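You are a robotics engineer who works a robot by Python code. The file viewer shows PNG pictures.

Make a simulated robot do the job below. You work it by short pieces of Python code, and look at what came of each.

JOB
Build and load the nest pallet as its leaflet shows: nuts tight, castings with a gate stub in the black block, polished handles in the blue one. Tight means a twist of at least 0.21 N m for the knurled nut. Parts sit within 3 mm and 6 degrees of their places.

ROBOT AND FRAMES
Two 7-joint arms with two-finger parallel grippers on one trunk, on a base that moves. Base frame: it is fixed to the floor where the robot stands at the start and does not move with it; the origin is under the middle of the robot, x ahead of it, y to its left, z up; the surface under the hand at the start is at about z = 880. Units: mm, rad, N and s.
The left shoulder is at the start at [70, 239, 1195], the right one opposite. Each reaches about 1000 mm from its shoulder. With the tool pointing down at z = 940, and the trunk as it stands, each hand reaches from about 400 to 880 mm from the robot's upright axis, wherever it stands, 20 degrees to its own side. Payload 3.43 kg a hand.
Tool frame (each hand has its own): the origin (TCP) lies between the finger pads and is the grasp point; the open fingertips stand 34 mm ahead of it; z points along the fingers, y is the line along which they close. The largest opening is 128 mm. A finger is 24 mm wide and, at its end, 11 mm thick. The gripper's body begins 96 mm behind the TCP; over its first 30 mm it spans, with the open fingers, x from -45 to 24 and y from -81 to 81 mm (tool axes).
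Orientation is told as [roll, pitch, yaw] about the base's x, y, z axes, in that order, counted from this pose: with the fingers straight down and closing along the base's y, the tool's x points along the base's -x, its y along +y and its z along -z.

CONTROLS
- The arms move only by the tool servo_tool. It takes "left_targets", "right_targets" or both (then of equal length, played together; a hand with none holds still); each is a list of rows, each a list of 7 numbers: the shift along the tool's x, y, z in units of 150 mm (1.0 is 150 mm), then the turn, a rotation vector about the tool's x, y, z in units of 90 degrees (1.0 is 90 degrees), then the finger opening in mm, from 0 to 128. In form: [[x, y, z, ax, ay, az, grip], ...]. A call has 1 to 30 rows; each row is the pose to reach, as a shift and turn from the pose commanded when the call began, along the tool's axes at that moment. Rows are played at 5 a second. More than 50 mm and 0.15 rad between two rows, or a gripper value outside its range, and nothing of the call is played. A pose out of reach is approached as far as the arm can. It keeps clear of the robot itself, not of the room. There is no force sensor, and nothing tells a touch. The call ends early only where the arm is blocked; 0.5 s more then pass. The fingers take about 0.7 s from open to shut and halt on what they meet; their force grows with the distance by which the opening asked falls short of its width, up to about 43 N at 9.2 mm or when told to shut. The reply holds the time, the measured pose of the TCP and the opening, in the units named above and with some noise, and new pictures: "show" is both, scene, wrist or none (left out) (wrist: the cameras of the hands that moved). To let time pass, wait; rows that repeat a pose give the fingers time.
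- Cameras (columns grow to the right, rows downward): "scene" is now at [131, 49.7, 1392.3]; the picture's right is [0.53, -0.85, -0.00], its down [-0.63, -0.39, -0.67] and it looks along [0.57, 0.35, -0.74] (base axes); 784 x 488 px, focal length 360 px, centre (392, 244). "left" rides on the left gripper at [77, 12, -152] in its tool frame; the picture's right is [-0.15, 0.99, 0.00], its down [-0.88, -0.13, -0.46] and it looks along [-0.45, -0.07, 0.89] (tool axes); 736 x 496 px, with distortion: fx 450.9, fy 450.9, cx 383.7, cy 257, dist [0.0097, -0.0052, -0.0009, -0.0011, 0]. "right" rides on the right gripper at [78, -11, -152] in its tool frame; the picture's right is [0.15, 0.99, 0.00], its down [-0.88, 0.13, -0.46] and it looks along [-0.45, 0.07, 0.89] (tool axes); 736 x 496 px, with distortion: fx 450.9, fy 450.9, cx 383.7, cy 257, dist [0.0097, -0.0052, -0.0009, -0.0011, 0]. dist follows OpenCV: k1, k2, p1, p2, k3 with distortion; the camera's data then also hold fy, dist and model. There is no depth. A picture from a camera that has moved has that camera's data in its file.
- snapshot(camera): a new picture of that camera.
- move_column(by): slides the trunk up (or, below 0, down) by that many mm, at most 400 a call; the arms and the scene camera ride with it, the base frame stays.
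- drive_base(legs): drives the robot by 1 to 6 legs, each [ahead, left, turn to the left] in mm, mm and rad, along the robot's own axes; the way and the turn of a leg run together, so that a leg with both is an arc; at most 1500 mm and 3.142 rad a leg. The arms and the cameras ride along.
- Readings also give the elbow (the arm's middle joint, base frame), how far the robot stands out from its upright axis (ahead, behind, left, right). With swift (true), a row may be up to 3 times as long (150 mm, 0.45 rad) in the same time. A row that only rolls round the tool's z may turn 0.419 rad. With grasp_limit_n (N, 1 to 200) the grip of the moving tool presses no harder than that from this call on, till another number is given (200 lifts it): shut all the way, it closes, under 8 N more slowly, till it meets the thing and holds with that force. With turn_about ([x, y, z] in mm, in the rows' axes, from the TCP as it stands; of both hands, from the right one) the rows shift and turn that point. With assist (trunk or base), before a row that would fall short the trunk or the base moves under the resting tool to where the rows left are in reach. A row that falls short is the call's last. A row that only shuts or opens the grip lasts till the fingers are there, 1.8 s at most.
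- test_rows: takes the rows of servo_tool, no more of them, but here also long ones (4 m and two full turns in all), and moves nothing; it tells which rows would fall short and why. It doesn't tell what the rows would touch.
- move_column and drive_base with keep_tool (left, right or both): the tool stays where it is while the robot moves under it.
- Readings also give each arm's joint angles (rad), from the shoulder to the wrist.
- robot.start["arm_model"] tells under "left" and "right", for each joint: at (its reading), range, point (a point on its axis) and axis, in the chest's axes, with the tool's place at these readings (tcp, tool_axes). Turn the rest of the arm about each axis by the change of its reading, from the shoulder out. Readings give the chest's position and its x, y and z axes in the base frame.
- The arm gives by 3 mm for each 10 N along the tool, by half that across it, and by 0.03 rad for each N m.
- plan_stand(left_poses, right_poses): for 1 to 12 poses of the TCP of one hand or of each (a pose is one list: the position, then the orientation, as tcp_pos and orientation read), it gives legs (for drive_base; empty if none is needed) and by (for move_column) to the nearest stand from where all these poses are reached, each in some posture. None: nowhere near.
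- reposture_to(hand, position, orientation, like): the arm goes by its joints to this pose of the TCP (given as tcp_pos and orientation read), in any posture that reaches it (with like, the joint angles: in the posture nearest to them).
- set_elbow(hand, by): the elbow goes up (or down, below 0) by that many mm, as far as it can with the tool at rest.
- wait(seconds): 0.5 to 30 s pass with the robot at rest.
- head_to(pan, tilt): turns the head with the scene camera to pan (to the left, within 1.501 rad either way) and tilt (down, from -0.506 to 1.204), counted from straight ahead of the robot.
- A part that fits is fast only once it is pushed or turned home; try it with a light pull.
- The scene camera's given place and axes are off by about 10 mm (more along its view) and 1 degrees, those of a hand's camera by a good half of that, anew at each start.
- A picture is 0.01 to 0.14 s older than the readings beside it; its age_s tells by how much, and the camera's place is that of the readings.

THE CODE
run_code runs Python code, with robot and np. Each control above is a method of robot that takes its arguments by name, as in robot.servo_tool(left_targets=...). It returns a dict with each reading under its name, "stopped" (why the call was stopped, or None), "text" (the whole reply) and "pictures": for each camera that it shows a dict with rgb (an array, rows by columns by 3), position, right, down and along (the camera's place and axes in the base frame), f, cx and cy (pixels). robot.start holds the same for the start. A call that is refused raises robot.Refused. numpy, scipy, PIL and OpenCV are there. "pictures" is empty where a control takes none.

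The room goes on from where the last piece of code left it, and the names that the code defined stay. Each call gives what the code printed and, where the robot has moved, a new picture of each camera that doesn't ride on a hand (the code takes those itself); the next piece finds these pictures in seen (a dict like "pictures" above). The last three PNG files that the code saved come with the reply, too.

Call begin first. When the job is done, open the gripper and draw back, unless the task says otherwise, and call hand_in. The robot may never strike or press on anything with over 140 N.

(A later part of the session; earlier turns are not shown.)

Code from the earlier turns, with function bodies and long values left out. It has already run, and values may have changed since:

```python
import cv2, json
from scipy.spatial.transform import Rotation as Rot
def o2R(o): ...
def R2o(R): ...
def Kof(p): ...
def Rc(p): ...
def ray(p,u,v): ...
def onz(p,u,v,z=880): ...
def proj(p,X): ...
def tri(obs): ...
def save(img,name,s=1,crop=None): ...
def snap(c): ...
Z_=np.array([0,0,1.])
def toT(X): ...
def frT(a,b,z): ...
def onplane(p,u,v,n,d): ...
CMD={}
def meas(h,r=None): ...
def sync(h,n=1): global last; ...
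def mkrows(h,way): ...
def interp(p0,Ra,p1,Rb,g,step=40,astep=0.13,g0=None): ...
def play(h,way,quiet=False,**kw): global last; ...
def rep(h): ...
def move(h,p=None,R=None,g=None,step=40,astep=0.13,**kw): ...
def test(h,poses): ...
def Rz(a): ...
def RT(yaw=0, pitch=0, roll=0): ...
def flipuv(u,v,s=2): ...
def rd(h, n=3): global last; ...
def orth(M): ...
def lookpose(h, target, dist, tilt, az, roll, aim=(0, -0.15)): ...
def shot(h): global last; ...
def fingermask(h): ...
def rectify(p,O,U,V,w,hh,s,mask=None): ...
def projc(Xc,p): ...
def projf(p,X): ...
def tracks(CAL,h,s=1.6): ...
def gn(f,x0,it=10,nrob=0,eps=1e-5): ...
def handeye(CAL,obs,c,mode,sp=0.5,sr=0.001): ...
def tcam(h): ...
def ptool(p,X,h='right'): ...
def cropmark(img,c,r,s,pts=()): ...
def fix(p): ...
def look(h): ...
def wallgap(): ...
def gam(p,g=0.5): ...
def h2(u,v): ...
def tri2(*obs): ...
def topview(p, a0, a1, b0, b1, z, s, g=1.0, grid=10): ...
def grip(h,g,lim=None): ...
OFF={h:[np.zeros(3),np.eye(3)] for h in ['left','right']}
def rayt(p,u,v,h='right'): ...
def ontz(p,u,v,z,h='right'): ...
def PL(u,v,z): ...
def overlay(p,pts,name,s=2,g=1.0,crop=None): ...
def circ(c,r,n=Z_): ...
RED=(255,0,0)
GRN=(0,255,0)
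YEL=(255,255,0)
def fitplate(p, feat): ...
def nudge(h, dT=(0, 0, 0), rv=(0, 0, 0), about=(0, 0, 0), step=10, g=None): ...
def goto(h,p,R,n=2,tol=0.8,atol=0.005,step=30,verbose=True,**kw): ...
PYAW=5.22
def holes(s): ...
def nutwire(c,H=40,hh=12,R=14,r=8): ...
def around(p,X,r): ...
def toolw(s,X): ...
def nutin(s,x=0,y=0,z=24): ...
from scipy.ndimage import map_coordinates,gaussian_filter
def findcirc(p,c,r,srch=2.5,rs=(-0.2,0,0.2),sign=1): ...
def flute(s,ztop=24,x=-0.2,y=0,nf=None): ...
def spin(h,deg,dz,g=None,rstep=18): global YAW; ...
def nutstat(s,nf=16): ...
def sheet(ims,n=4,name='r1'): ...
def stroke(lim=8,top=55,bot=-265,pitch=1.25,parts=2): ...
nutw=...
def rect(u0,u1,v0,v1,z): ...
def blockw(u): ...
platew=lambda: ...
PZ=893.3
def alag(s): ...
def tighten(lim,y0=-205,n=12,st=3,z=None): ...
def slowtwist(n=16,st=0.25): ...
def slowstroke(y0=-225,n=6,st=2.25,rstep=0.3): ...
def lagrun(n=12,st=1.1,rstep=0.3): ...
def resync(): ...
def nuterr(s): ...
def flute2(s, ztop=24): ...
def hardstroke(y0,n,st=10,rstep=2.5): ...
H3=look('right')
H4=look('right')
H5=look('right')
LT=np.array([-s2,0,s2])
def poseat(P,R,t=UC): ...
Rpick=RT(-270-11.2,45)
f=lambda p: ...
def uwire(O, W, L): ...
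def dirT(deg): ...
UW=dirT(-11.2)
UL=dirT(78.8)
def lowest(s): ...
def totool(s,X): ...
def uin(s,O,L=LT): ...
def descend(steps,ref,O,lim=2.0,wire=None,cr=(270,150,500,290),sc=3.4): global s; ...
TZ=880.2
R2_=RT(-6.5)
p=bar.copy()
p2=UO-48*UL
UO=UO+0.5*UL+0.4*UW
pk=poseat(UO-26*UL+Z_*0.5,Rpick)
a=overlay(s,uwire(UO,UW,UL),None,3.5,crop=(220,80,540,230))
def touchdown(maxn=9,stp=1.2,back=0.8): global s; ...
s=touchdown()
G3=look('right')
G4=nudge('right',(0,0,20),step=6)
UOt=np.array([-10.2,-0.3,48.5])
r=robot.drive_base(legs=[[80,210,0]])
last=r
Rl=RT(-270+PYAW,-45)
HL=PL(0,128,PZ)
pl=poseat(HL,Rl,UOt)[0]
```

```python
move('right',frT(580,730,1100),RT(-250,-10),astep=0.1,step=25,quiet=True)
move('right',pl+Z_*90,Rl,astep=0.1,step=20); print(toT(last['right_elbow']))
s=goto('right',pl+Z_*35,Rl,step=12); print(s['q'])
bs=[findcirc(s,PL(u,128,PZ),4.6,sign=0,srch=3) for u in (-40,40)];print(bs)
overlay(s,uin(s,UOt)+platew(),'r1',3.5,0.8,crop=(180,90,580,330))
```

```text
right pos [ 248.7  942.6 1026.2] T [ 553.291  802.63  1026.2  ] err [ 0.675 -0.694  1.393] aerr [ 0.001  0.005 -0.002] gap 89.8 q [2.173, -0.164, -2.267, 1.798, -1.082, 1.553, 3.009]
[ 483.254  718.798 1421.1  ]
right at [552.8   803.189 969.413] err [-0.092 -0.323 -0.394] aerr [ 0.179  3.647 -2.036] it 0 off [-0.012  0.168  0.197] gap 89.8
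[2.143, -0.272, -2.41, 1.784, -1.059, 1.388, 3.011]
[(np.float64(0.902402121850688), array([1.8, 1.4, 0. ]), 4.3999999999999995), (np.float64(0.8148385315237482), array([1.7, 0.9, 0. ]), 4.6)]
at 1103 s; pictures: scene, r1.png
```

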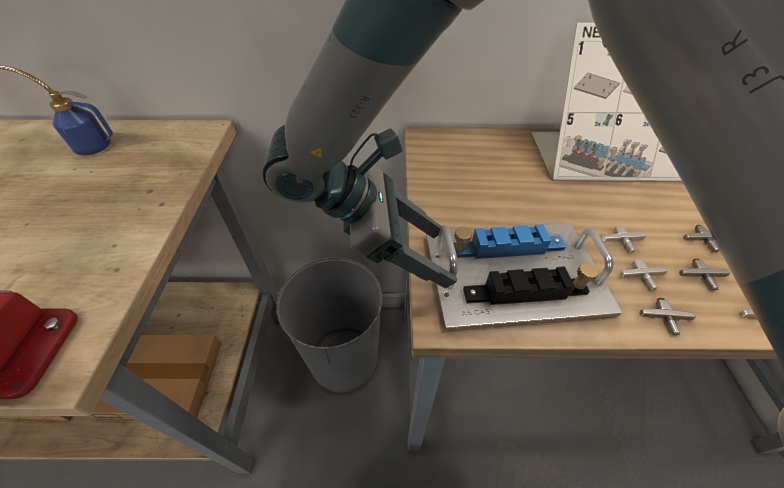

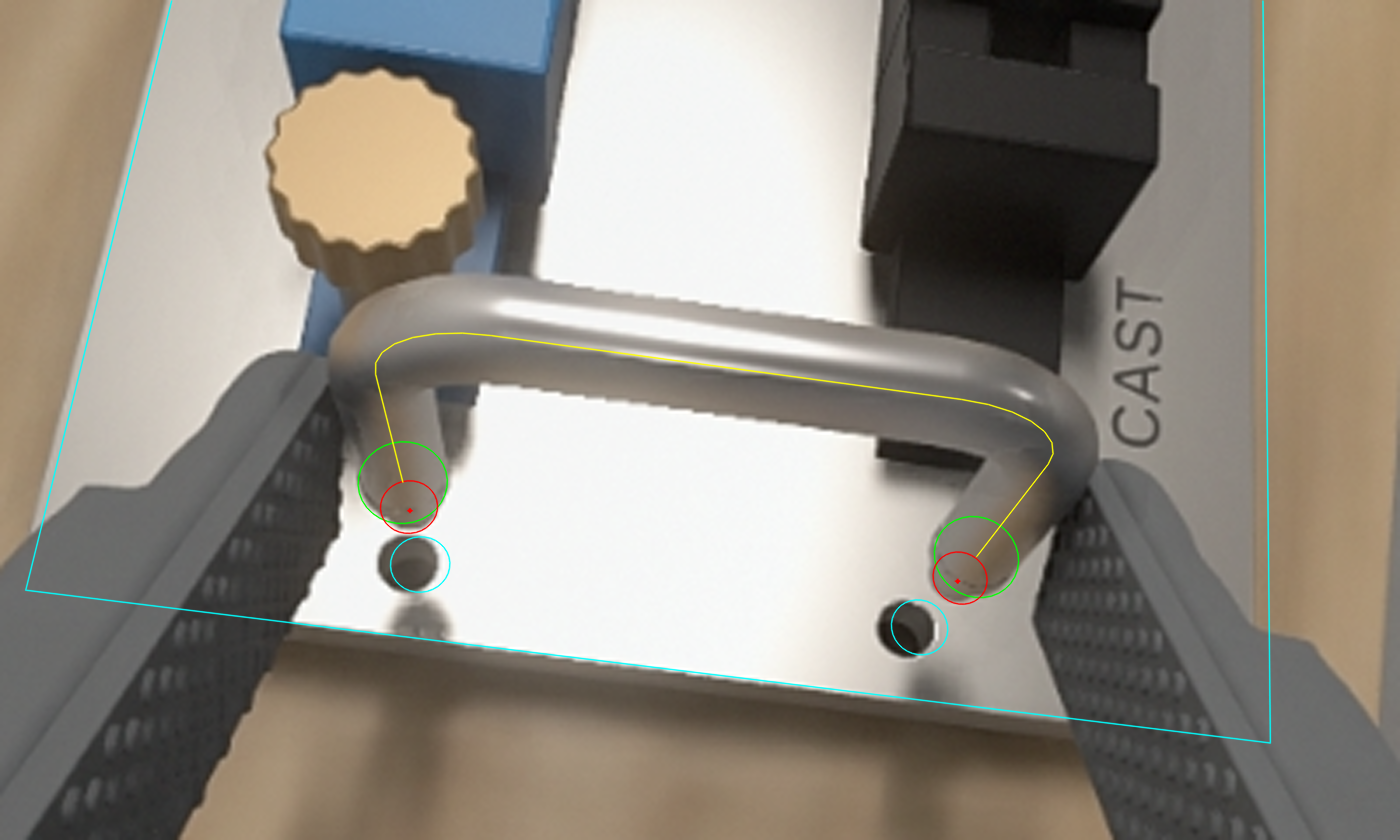

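```python
dH=np.array([1.75,1.15,0]); HLc=HL+dH
s=goto('right',poseat(HLc+Z_*15,Rl,UOt)[0],Rl,step=8,tol=0.6,n=3); print(s['q'])
bs=[findcirc(s,PL(u,128,PZ)+dH,4.6,sign=0,srch=1.5) for u in (-40,40)];print(bs)
for sg,u in ((1,-40),(-1,40)): print(toT(toolw(s,UOt+[0,sg*40,0]+11*LT)-PL(u,128,PZ)-dH))
cr=(270,170,500,290)
hw=[(circ(PL(u,128,PZ)+dH,4.6),(0,255,255)) for u in (-40,40)]
save(np.vstack([overlay(s,[],None,6,0.8,crop=cr)[100:],overlay(s,uin(s,UOt)+hw,None,6,0.8,crop=cr)[100:]]),'r1')
```

```text
right at [555.358 804.513 949.935] err [0.43  0.512 0.127] aerr [ 2.18  -3.193  0.237] it 3 off [0.253 0.256 0.09 ] gap 89.8
[2.119, -0.302, -2.445, 1.766, -1.065, 1.353, 3.023]
[(np.float64(0.45507594723984496), array([ 0.5, -0.2,  0. ]), 4.6), (np.float64(0.41182611681087017), array([ 0.6, -0.7,  0. ]), 4.8)]
[0.635 0.554 3.959]
[0.632 0.573 4.265]
at 1108 s; pictures: scene, r1.png
```

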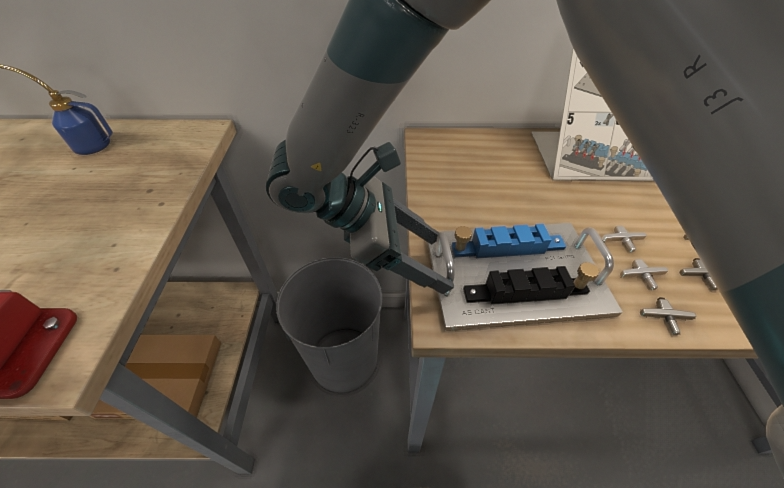

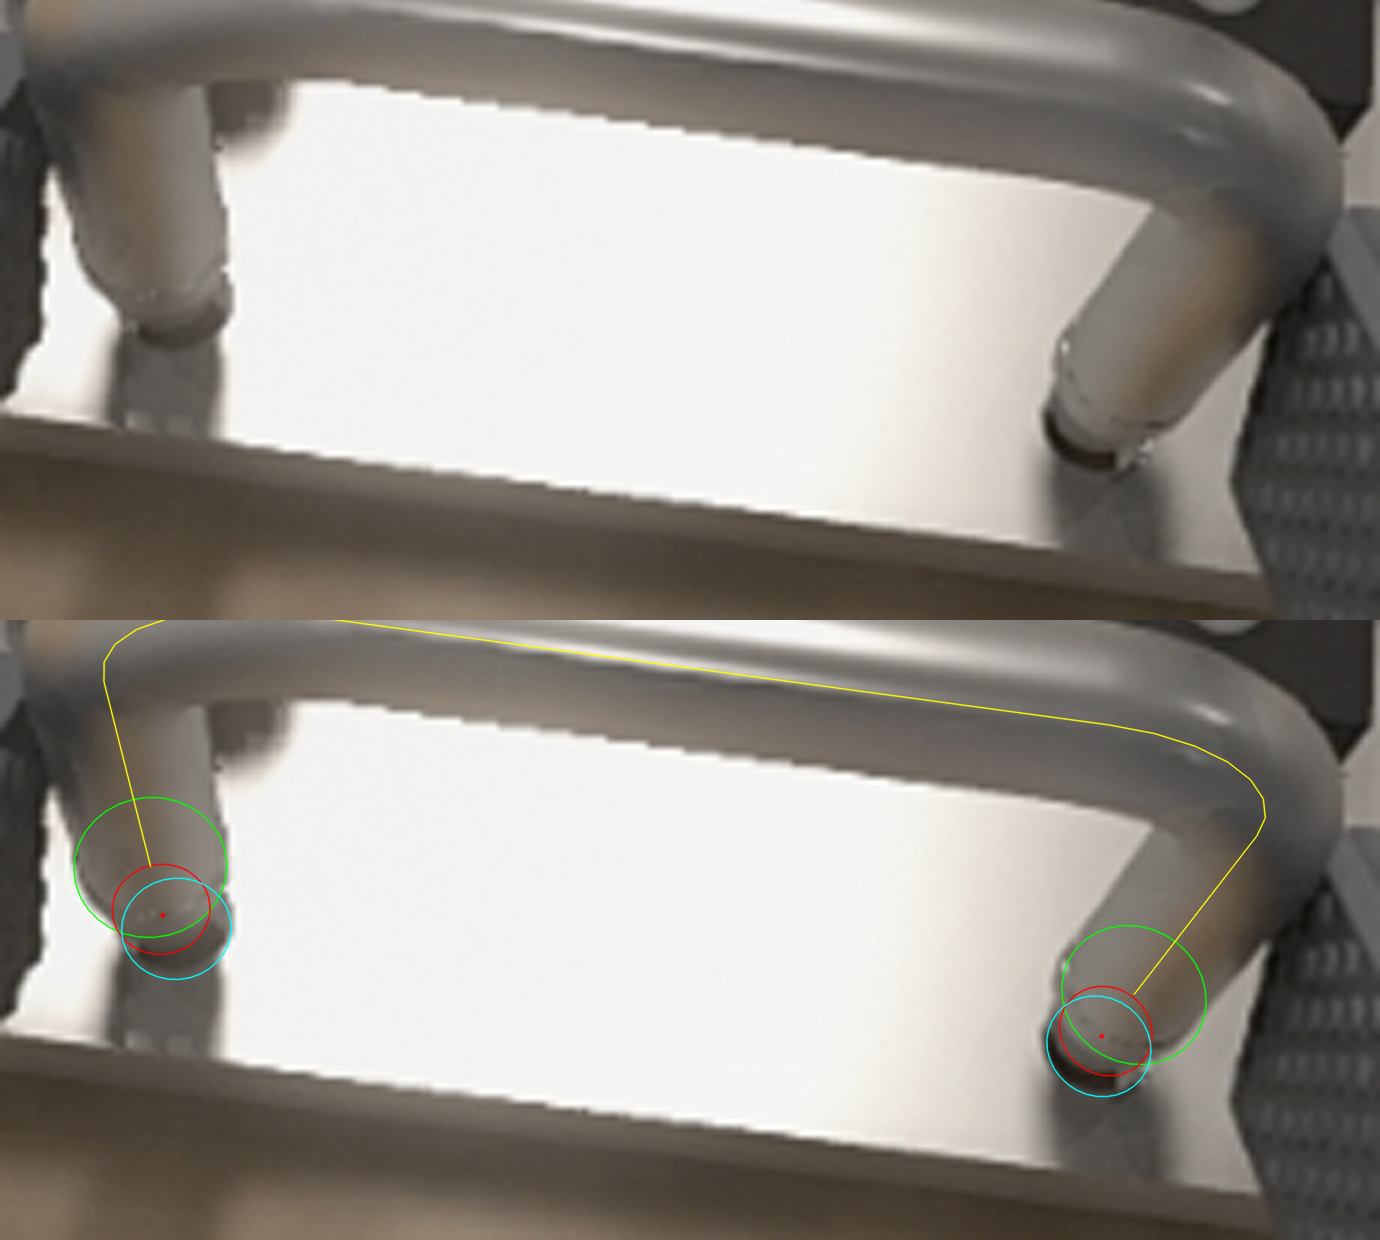

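```python
s=nudge('right',(-0.4,-1.0,-0.5))
bs=[findcirc(s,PL(u,128,PZ)+dH,4.6,sign=0,srch=1.5) for u in (-40,40)];print(bs)
for (sg,u),b in zip(((1,-40),(-1,40)),bs): print(toT(toolw(s,UOt+[0,sg*40,0]+11*LT)-PL(u,128,PZ)-dH-b[1]))
ims=descend([2,2,2,2,2,2,2,2],HLc,UOt,2.5,lambda s:uin(s,UOt))
sheet(ims[-6:],2)
```

```text
[(np.float64(0.47296082023091185), array([ 0.1, -0.6,  0. ]), 4.6), (np.float64(0.43914967278600797), array([ 0.3, -1.1,  0. ]), 4.8)]
[ 0.224 -0.009  2.757]
[0.214 0.431 3.045]
height 12.27 xy [ 0.003 -0.053] lag [-0.727  0.252 -0.326] gap 89.8
height 11.02 xy [0.049 0.204] lag [-0.605  0.356  0.528] gap 89.8
height 8.80 xy [-0.592 -0.308] lag [-1.243 -0.122  0.291] gap 89.8
height 7.40 xy [-0.556  0.221] lag [-1.229  0.379  0.904] gap 89.8
height 5.72 xy [-1.372  0.19 ] lag [-1.968  0.275  1.28 ] gap 89.8
height 2.92 xy [-0.141 -0.016] lag [-0.768  0.088  0.458] gap 89.8
height 3.44 xy [0.41  1.472] lag [-0.146  1.675  2.92 ] gap 89.8
at 1117 s; pictures: scene, r1.png
```

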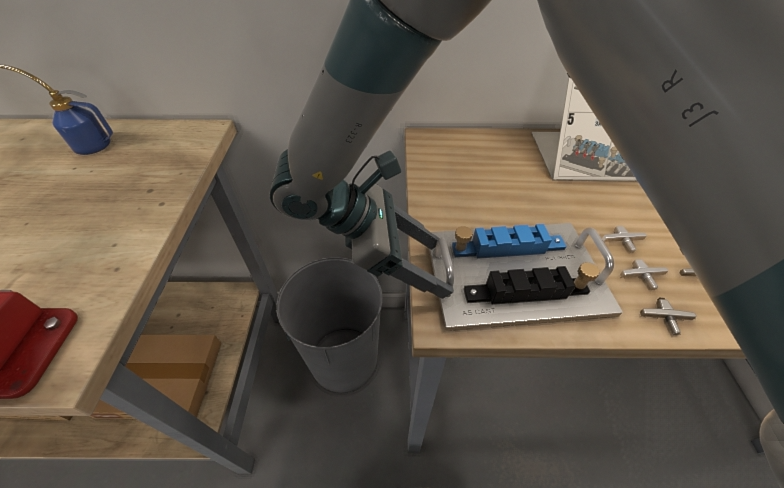

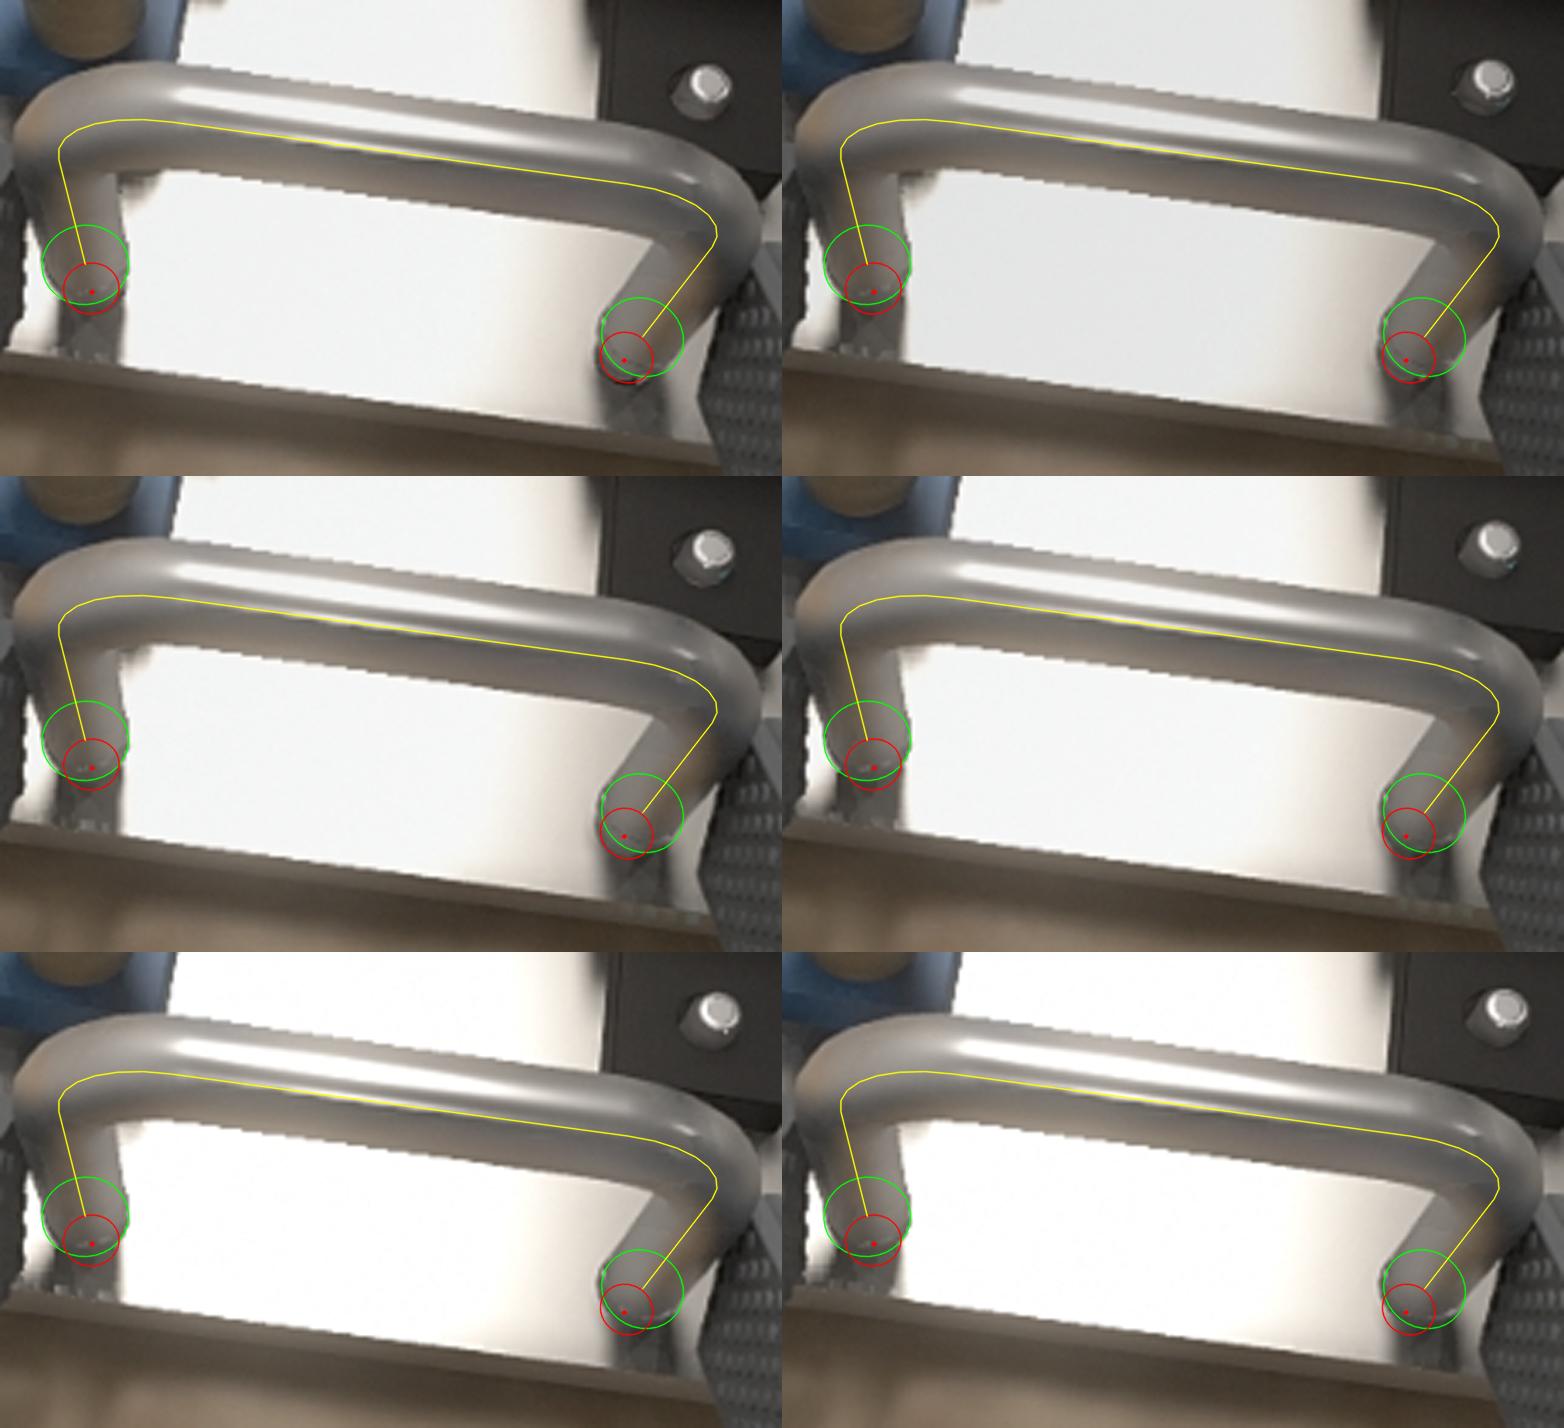

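```python
ims=descend([1.5,1.5,1.5,1.5],HLc,UOt,7.5,lambda s:uin(s,UOt))
lag=(s['tp']-CMD['right'][0])[2]
ims+=descend([-(lag-3),-3,-1.5,-1.5],HLc,UOt,9,lambda s:uin(s,UOt))
sheet([ims[i] for i in (0,2,-3,-1)],2); print(s['q'])
```

```text
height 3.41 xy [0.343 1.446] lag [-0.159  1.667  4.389] gap 89.8
height 2.91 xy [0.562 0.714] lag [-0.06   1.118  5.262] gap 89.8
height 2.55 xy [0.511 0.896] lag [-0.04   1.462  6.293] gap 89.8
height 2.18 xy [0.776 0.497] lag [0.138 1.296 7.266] gap 89.8
height 2.26 xy [0.774 0.523] lag [0.165 1.316 3.088] gap 89.8
height 3.26 xy [0.423 0.595] lag [-0.21   1.293  1.151] gap 89.8
height 2.68 xy [0.65  0.575] lag [ 0.04   1.142 -0.842] gap 89.8
height 3.01 xy [-0.078  0.312] lag [-0.66   0.644 -1.86 ] gap 89.8
[2.115, -0.335, -2.487, 1.761, -1.045, 1.306, 3.009]
at 1124 s; pictures: scene, r1.png
```

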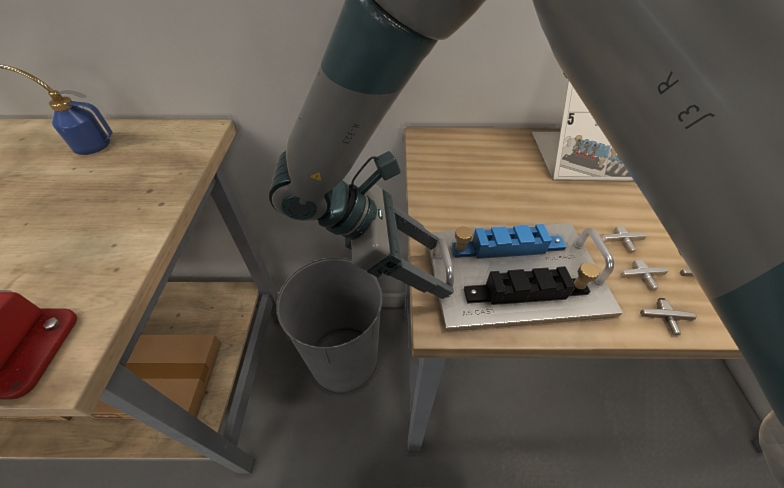

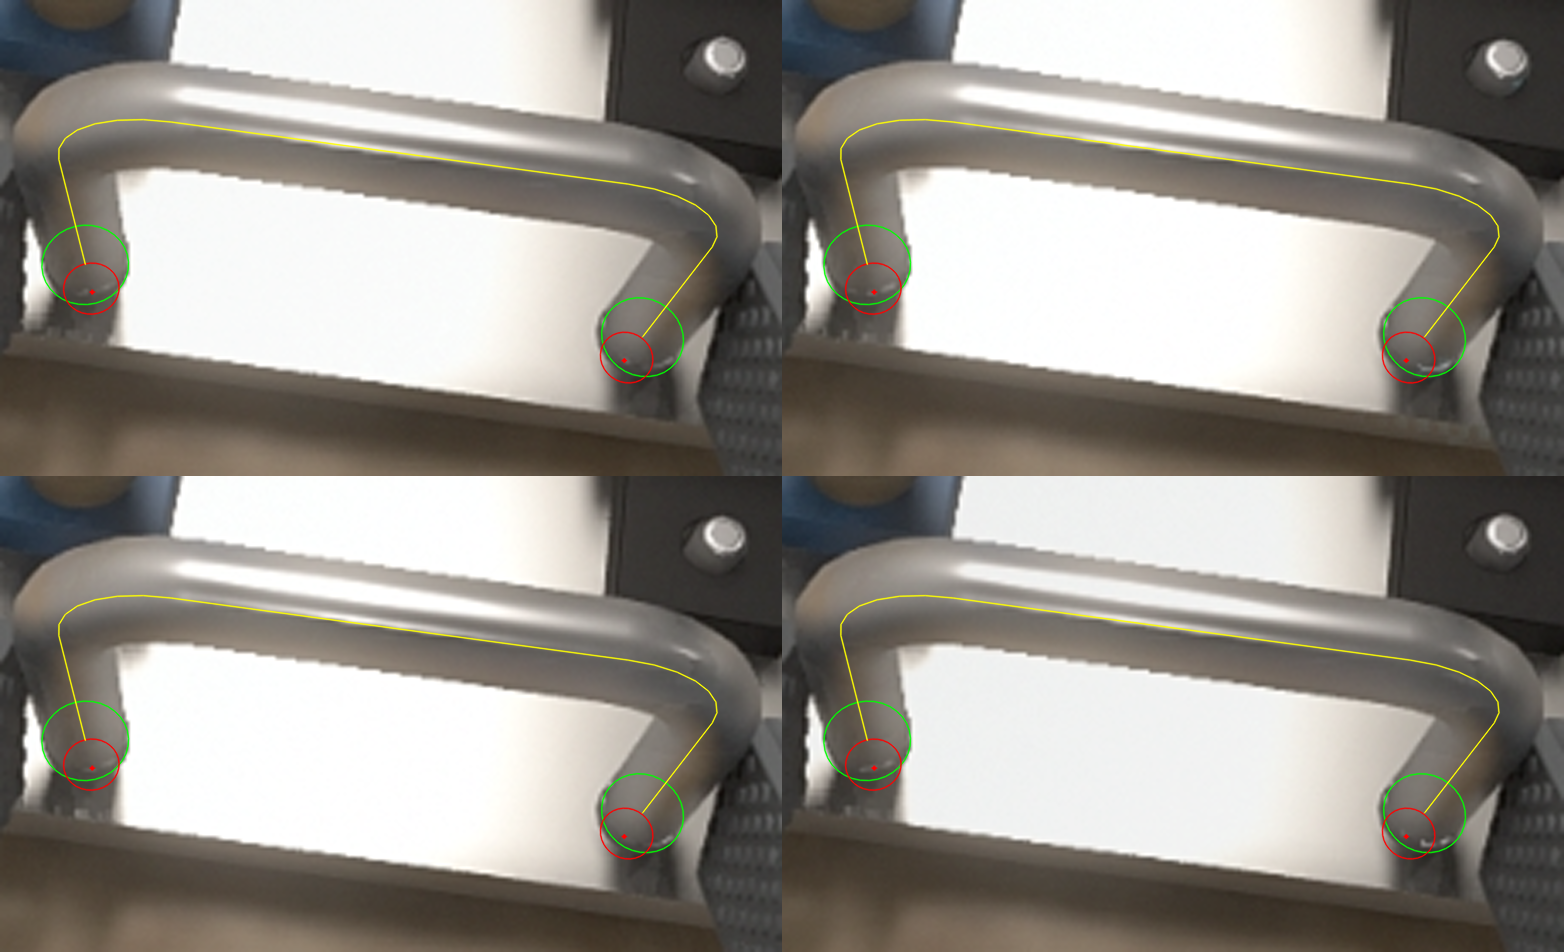

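```python
nudge('right',(0,0,2.3)); grip('right',106)
p,R,_=CMD['right']; move('right',p-R[:,2]*50+Z_*30,step=12,quiet=True)
move('right',frT(580,760,1100),RT(-240,-5),quiet=True)
move('right',frT(580,740,1100),RT(-120,0),quiet=True)
move('right',frT(600,740,1080),RT(0,0),quiet=True)
r=robot.drive_base(legs=[[-130,-60,0]],keep_tool='right'); last=r; print(r['stopped'],toT([*r['robot x, y, heading'][:2],0]))
resync(); OFF['right']=[np.zeros(3),np.eye(3)]
for pose in [(frT(500,790,985),RT(0,45)),(frT(500,800,985),RT(-20,45)),(frT(540,800,1000),RT(-30,40))]: test('right',[pose])
```

```text
gap 105.8
None [-70.871 802.447   0.   ]
every row is in reach
every row is in reach
every row is in reach
at 1143 s; pictures: scene
```

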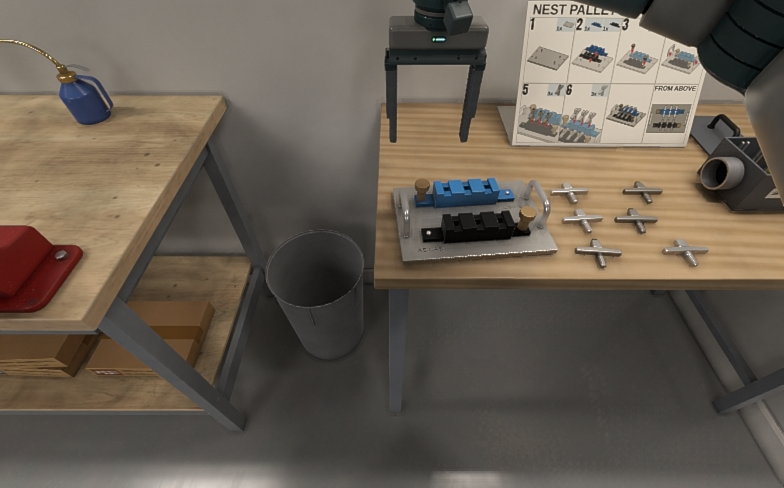

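```python
move('right',frT(510,790,1040),RT(-15,30),g=128,quiet=True)
move('right',frT(510,790,1000),RT(-20,42),step=15); V3=look('right')
cr=around(V3,PL(10,110,PZ+20),100)
save(np.hstack([overlay(V3,[],None,4,0.8,crop=cr)[::-1,::-1],overlay(V3,uwire(HLc,dirT(PYAW),-Z_)+platew()+nutw(PL(47,88,PZ+49.3)+dH)+blockw(47),None,4,0.8,crop=cr)[::-1,::-1]]),'r1')
save(V3['rgb'][::-1,::-1],'r2',1)
```

```text
right pos [212.1 915.9 999.6] T [509.811 789.906 999.6  ] err [-0.146 -0.152 -0.4  ] aerr [0.001 0.003 0.002] gap 127.7 q [1.782, 0.162, -1.862, 2.065, -2.079, 1.712, -0.876]
at 1146 s; pictures: scene, r1.png, r2.png
```

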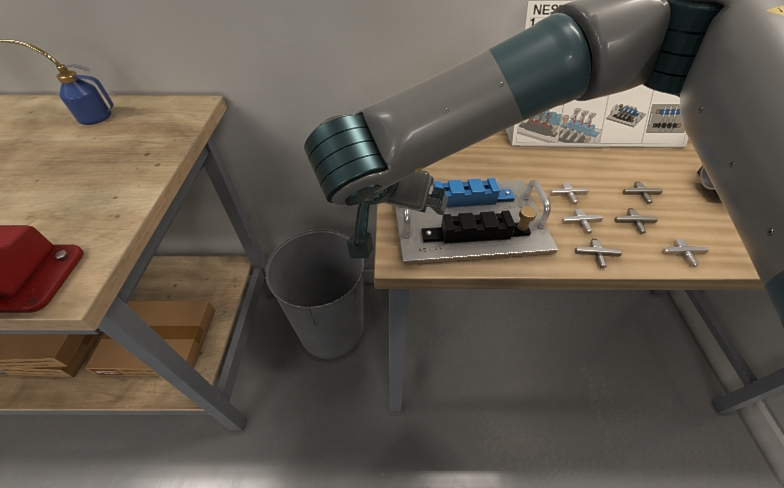

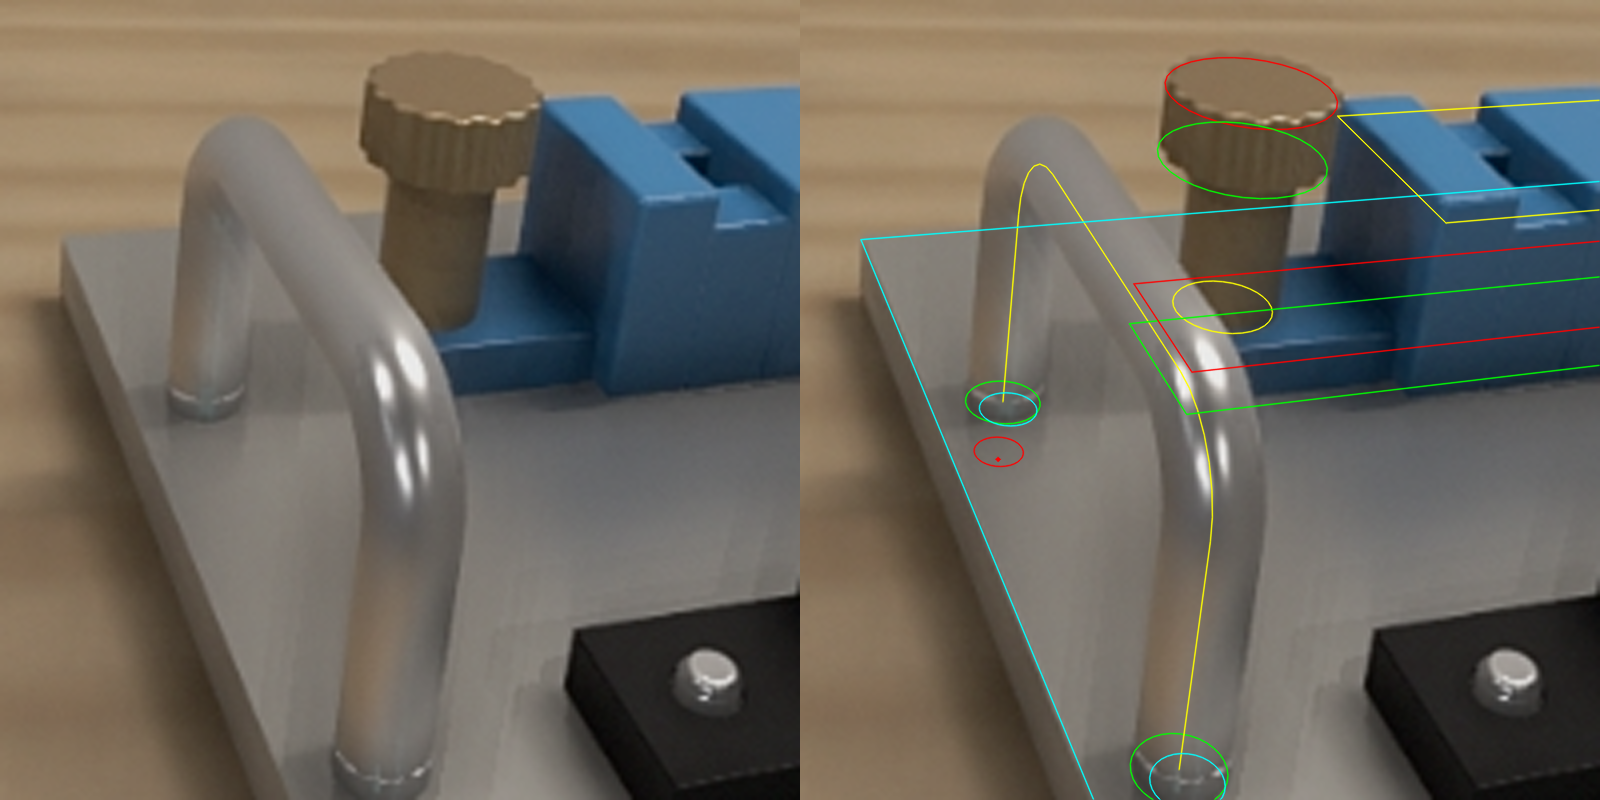

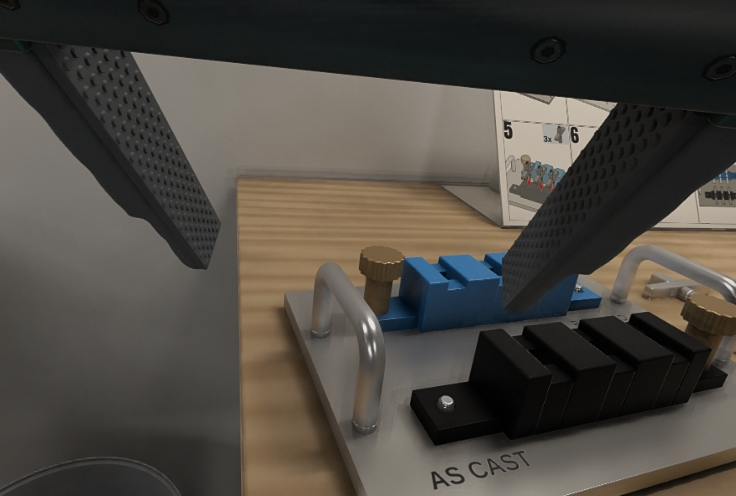

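```python
move('right',frT(560,740,1090),RT(0,0),quiet=True)
r=robot.drive_base(legs=[[50,-160,0]]); last=r; print(r['stopped'],toT([*r['robot x, y, heading'][:2],0]),r['robot x, y, heading'][2])
resync(); OFF['right']=[np.zeros(3),np.eye(3)]
Rv=RT(-90+PYAW,-20)
move('right',PL(0,-40,1020),Rv); K3=look('right')
move('right',PL(20,0,1020),RT(PYAW,0)); K4=look('right')
def plview(p,u0,u1,v0,v1,z,s,g=1.0):
    q=dict(p); q['rgb']=gam(p,g)
    eu=PL(1,0,0)-PL(0,0,0); ev=PL(0,1,0)-PL(0,0,0)
    im=rectify(q,PL(u1,v1,z),-ev,-eu,v1-v0,u1-u0,s).copy()
    for u in (-47,47):
        for v in (-40,0,40):
            cv2.rectangle(im,(int((v1-v-6.5)*s),int((u1-u-6.5)*s)),(int((v1-v+6.5)*s),int((u1-u+6.5)*s)),(255,0,0),1)
        cv2.rectangle(im,(int((v1-62)*s),int((u1-u-20)*s)),(int((v1+62)*s),int((u1-u+20)*s)),(255,255,0),1)
    return im
save(np.hstack([plview(p,-75,75,-75,75,929.3,5.2,0.6) for p in (K3,K4)]),'r1')
for p in (K3,K4): print([findcirc(p,PL(u,v,PZ+13),2.6,sign=0,srch=3)[:2] for u,v in [(-47,88),(47,-88)]])
move('right',frT(630,322,985),RT(0,0)); C1=look('right')
save(topview(C1,520,605,275,370,892,12,0.8,5),'r2')
```

```text
None [-20.427 646.755   0.   ] 0.346
right pos [ 331.2  767.6 1019.1] T [ 571.635  610.03  1019.1  ] err [ 0.396  0.955 -0.9  ] aerr [ 0.003  0.001 -0.003] gap 127.7 q [1.716, 0.52, -1.662, 1.765, -1.302, 1.208, -0.454]
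right pos [ 331.5  810.9 1020.2] T [ 586.585  650.669 1020.2  ] err [-0.51 -0.45  0.2 ] aerr [0.    0.001 0.   ] gap 127.7 q [1.744, 0.244, -1.658, 1.567, -1.405, 1.524, -1.923]
[(np.float64(0.7120179173268734), array([0.6, 1. , 0. ])), (np.float64(0.6207694401442835), array([-0.1,  0. ,  0. ]))]
[(np.float64(0.7594067169951089), array([0.8, 0.7, 0. ])), (np.float64(0.5467571721270531), array([0.2, 0.3, 0. ]))]
right pos [483.2 516.6 982.8] T [629.626 322.381 982.8  ] err [-0.481  0.232 -2.2  ] aerr [0.007 0.006 0.001] gap 127.7 q [1.698, 0.827, -1.71, 1.599, -1.482, 1.518, -2.381]
at 1162 s; pictures: scene, r1.png, r2.png
```

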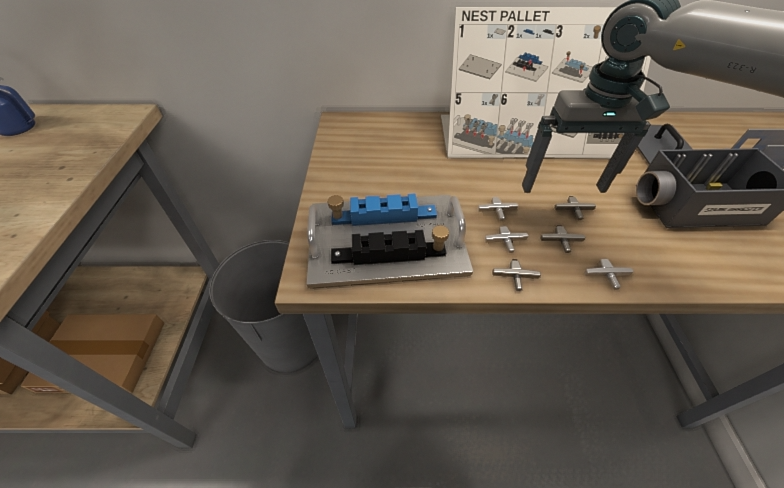

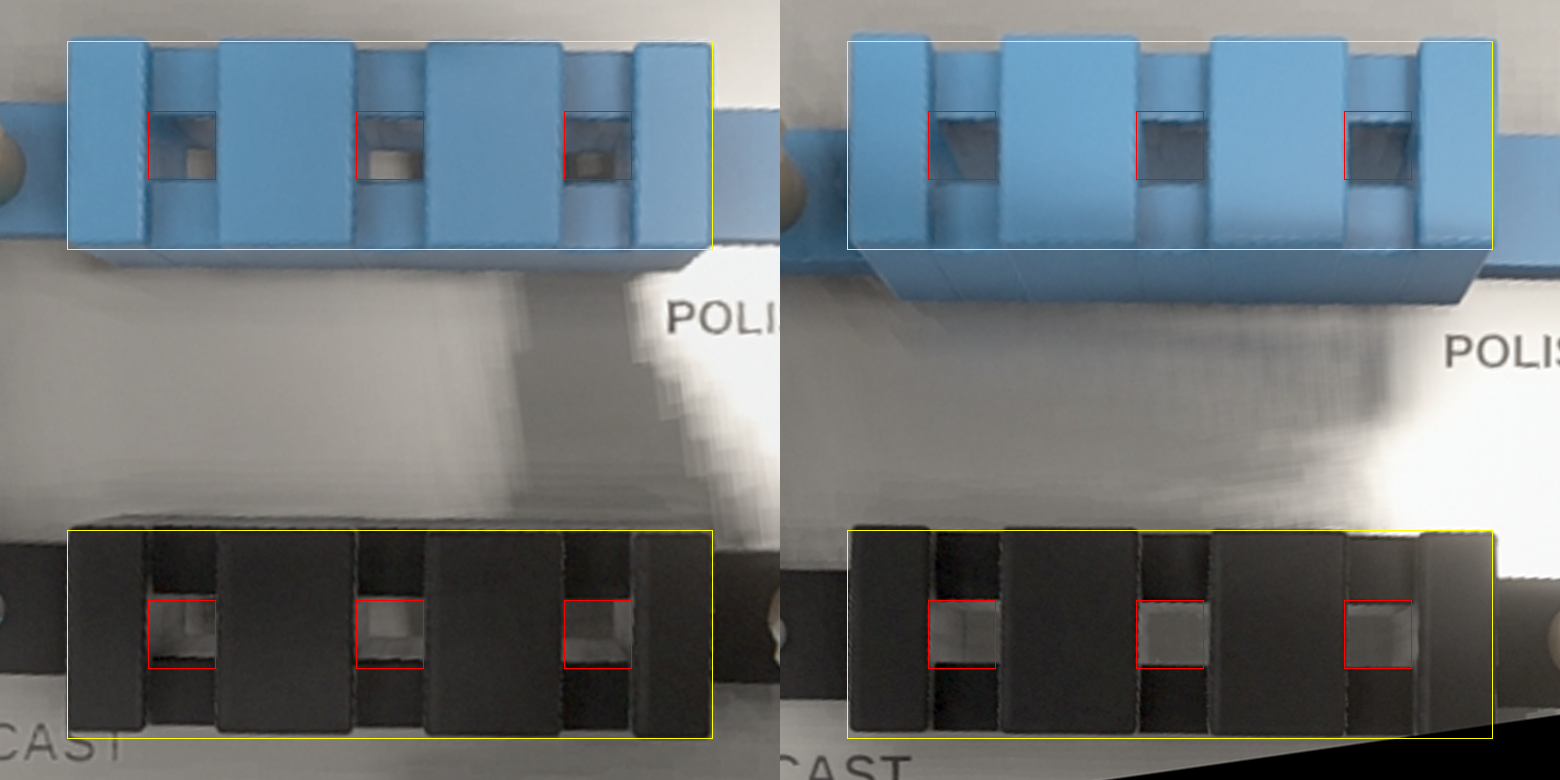

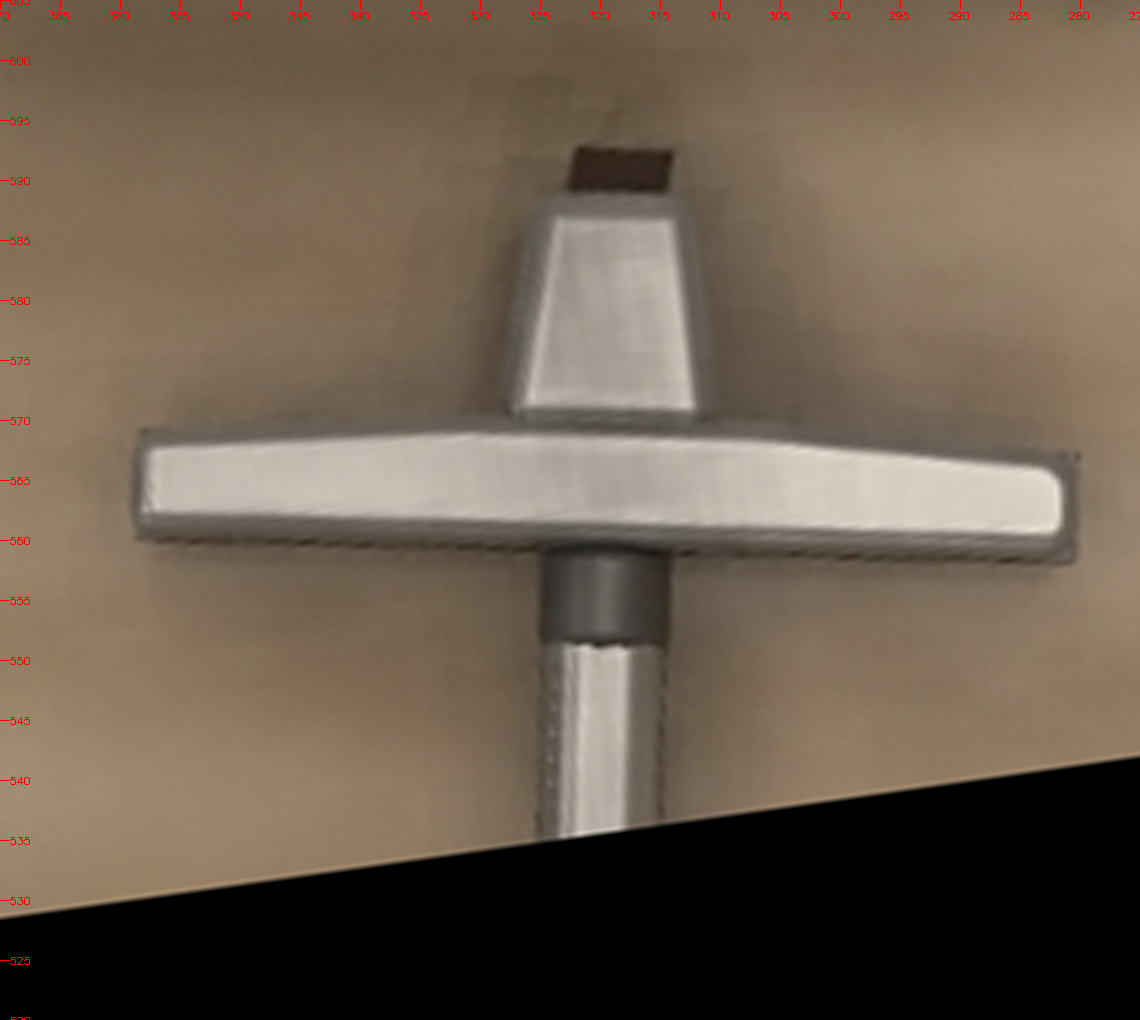

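```python
from scipy.optimize import minimize
XOUT=np.array([(-39,0),(-5,0),(-5,28),(5,28),(5,0),(39,0),(39,-8),(12,-10.4),(8.8,-10.4),(6.3,-29),(-6.3,-29),(-8.8,-10.4),(-12,-10.4),(-39,-8),(-39,0)],float)  # (w,l)
XTOP=np.array([(-39,0),(39,0),(39,-8),(12,-10.4),(8.8,-10.4),(6.3,-29),(-6.3,-29),(-8.8,-10.4),(-12,-10.4),(-39,-8),(-39,0)],float)
def xwire(O,W,L,N=None):
    N=np.cross(W,L) if N is None else N
    f=lambda P,n:O+P[:,:1]*W+P[:,1:]*L+n*N
    return [(f(XTOP,6),RED),(f(XTOP,-6),GRN),(circ(O+28*L,5,L),YEL),(circ(O,5,L),YEL)]
def xfit(p,a,b,ang,show=False):
    # ang: stem direction in table frame, deg; fit top face by greyness
    im=p['rgb'].astype(float)+3; sat=(im[...,0]-im[...,2])/im[...,0]; g=gaussian_filter(np.clip((0.30-sat)/0.15,-1,1),0.6)
    sc=8; m=np.zeros((80*sc,100*sc),np.uint8); cv2.fillPoly(m,[np.int32((XOUT+[50,40])*sc)],1)
    d=cv2.distanceTransform(m,cv2.DIST_L2,5)/sc-cv2.distanceTransform(1-m,cv2.DIST_L2,5)/sc
    ww,ll=np.meshgrid(np.arange(-44,44.1,0.5),np.arange(-34,33,0.5)); dd=d[np.int32((ll+40)*sc),np.int32((ww+50)*sc)]
    k=(np.abs(dd-0.4)<2.6)&(ll>-27); w_,l_,t=ww[k],ll[k],np.tanh((dd[k]-0.4)/0.7); t=t-t.mean()
    def cost(x):
        L=dirT(x[2]);W=dirT(x[2]-90); X=frT(x[0],x[1],TZ+11.3)+w_[:,None]*W+l_[:,None]*L
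        uv=projf(p,X); return -(t*map_coordinates(g,[uv[:,1],uv[:,0]],order=1,mode='nearest')).mean()
    best=min(((cost((a+da,b+db,ang+dg)),(a+da,b+db,ang+dg)) for da in (-3,-1.5,0,1.5,3) for db in (-3,-1.5,0,1.5,3) for dg in (-3,0,3)))[1]
    r=minimize(cost,best,method='Nelder-Mead',options=dict(initial_simplex=np.vstack([best,np.array(best)+np.eye(3)*0.8]),xatol=0.02,fatol=1e-6))
    return r.x,-r.fun
def xpose(x): return frT(x[0],x[1],TZ+6),dirT(x[2]-90),dirT(x[2])
XS={'c1':(560,322,179),'c2':(642,271,180),'c3':(481,426,175),'p1':(642,425,183),'p2':(561,425,184),'p3':(481,268,183)}
ims=[]
for k,v in XS.items():
    p=H5 if k in('c1','p2','c3','p3') else H3 if k=='c2' else H4
    x,sc=xfit(p,*v); print(k,x,sc); XS[k]=tuple(x)
    ims.append(overlay(p,xwire(*xpose(x)),None,3.5,crop=around(p,xpose(x)[0],70)))
print(xfit(C1,*XS['c1']))
sheet(ims,3)
```

```text
c1 [559.906 321.763 178.479] 0.4223174906800037
c2 [642.005 270.548 179.549] 0.4214365397475235
c3 [479.36  426.078 174.54 ] 0.4673183045083582
p1 [642.685 424.95  183.625] 0.4079297944216157
p2 [560.545 424.773 184.87 ] 0.47033685277863135
p3 [480.967 267.97  180.595] 0.33737815855081127
(array([559.912, 319.991, 178.592]), np.float64(0.36850636764362765))
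at 1162 s; pictures: r1.png
```

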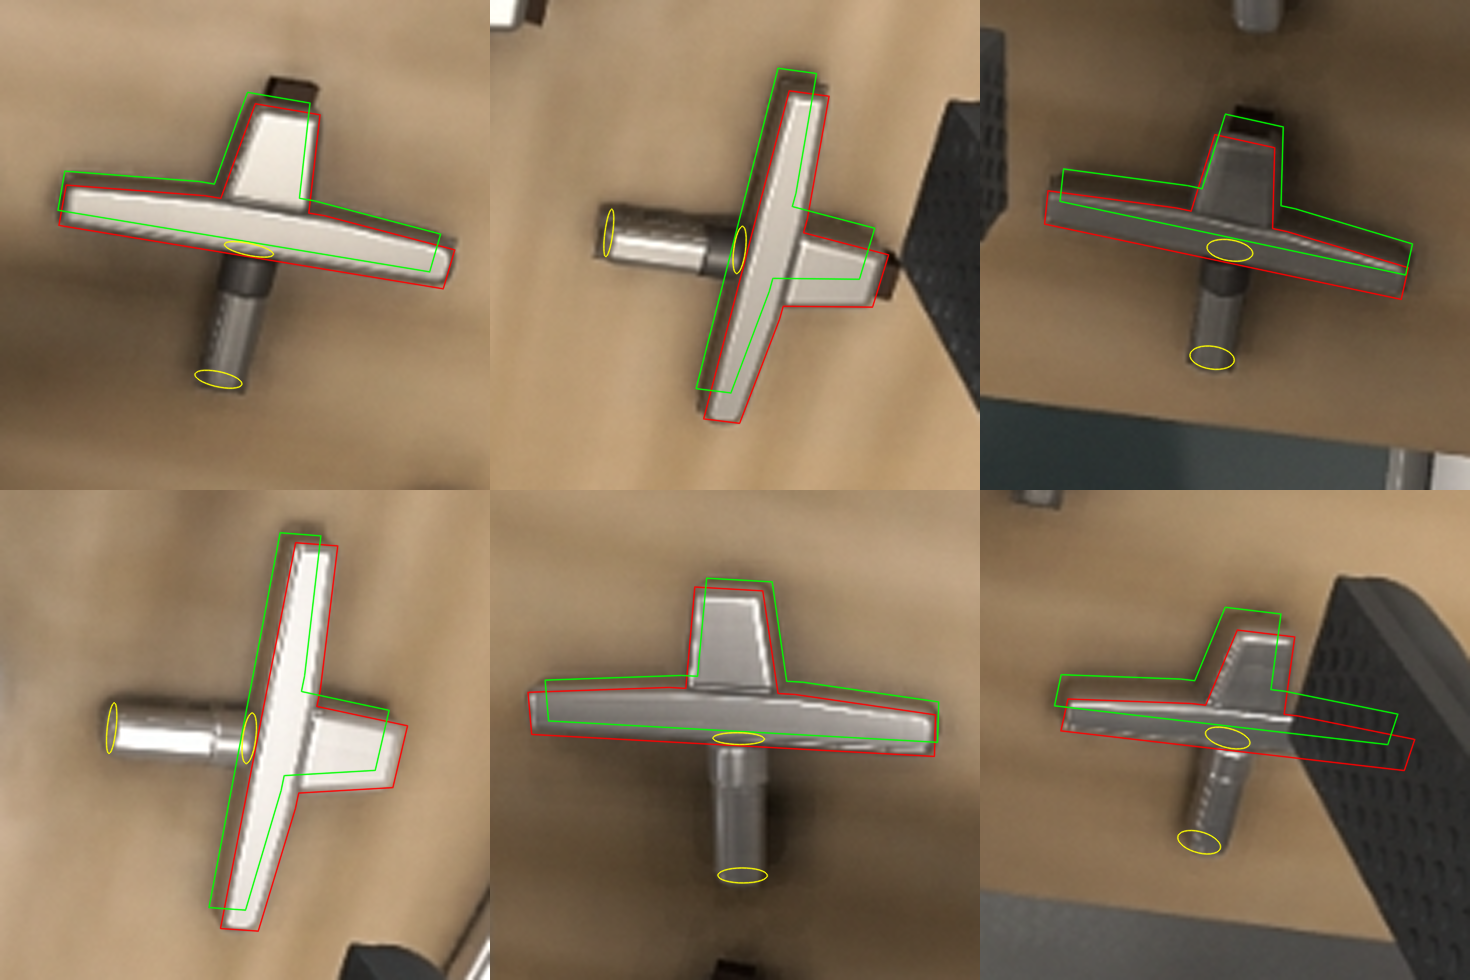

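```python
STG=(725.,350.,0.)
def ok(r):
    if r['stopped']: raise RuntimeError('stopped: '+str(r['stopped']))
    return r
def stage(k):
    global s
    x=XS[k]; O,W,L=xpose(x); psi=x[2]-360      # camera on the hub's side
    R=RT(psi); p=O+60*L; p[2]=1000
    if CMD['right'][0][2]<995: ok(move('right',np.array([*CMD['right'][0][:2],1010]),quiet=True))
    ok(move('right',p,RT(psi+90) if abs(Rot.from_matrix(CMD['right'][1].T@R).magnitude())>2 else R,g=128,quiet=True))
    ok(move('right',p,R,quiet=True)); s=look('right')
    x,sc=xfit(s,*x); print(k,'fit',x,sc); a=overlay(s,xwire(*xpose(x)),None,3,crop=around(s,xpose(x)[0],90))
    assert sc>0.25
    O,W,L=xpose(x); R=RT(x[2]-360); p=O-4*L; p[2]=TZ+2+34
    ok(move('right',p+Z_*40+OFF['right'][0],R,g=89,step=25,quiet=True))
    s=goto('right',p+Z_*16,R,step=15,n=1); s=goto('right',p,R,step=6,n=1)
    grip('right',83); r=grip('right',0,25); assert 73<r['right_finger_gap']<80
    s=nudge('right',(0,0,12),step=5); b=overlay(s,[],None,3,crop=(290,140,470,320))
    nudge('right',(0,0,50),step=20)
    O2,W2,L2=xpose(STG); p2=O2-4*L2; p2[2]=p[2]
    ok(move('right',(p+p2)/2+Z_*70,RT(-90),step=30,quiet=True))
    ok(move('right',p2+Z_*50+OFF['right'][0],RT(STG[2]),step=30,quiet=True))
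    s=goto('right',p2+Z_*6,RT(STG[2]),step=15,n=1)
    s=nudge('right',(0,0,-6.3),step=3)
    grip('right',92); nudge('right',(0,0,30),step=15)
    pv=O2+55*L2; pv[2]=985
    ok(move('right',pv,RT(0),g=110,step=25,quiet=True)); s=look('right')
    x,sc=xfit(s,*STG); print('staged',x,sc); c=overlay(s,xwire(*xpose(x)),None,3,crop=around(s,xpose(x)[0],90))
    sheet([a,b,c],3); return x
xs=stage('c1')
```

```text
c1 fit [560.76  321.375 178.676] 0.3457166636536439
right at [563.807 321.018 932.289] err [-0.951 -0.265  0.089] aerr [-0.681  0.215  1.365] it 1 off [0.837 0.898 0.551] gap 88.6
right at [564.371 320.718 915.927] err [-0.388 -0.565 -0.273] aerr [-0.166 -0.42   2.36 ] it 0 off [0.923 1.23  0.688] gap 88.6
gap 82.7
gap 79.8
right at [721.414 348.96  921.063] err [ 0.414 -1.04  -1.137] aerr [-0.791 -0.535  0.834] it 1 off [-0.144  1.192  1.366] gap 79.8
gap 92.6
staged [724.832 349.386  -0.175] 0.3837275931789629
at 1195 s; pictures: scene, r1.png
```

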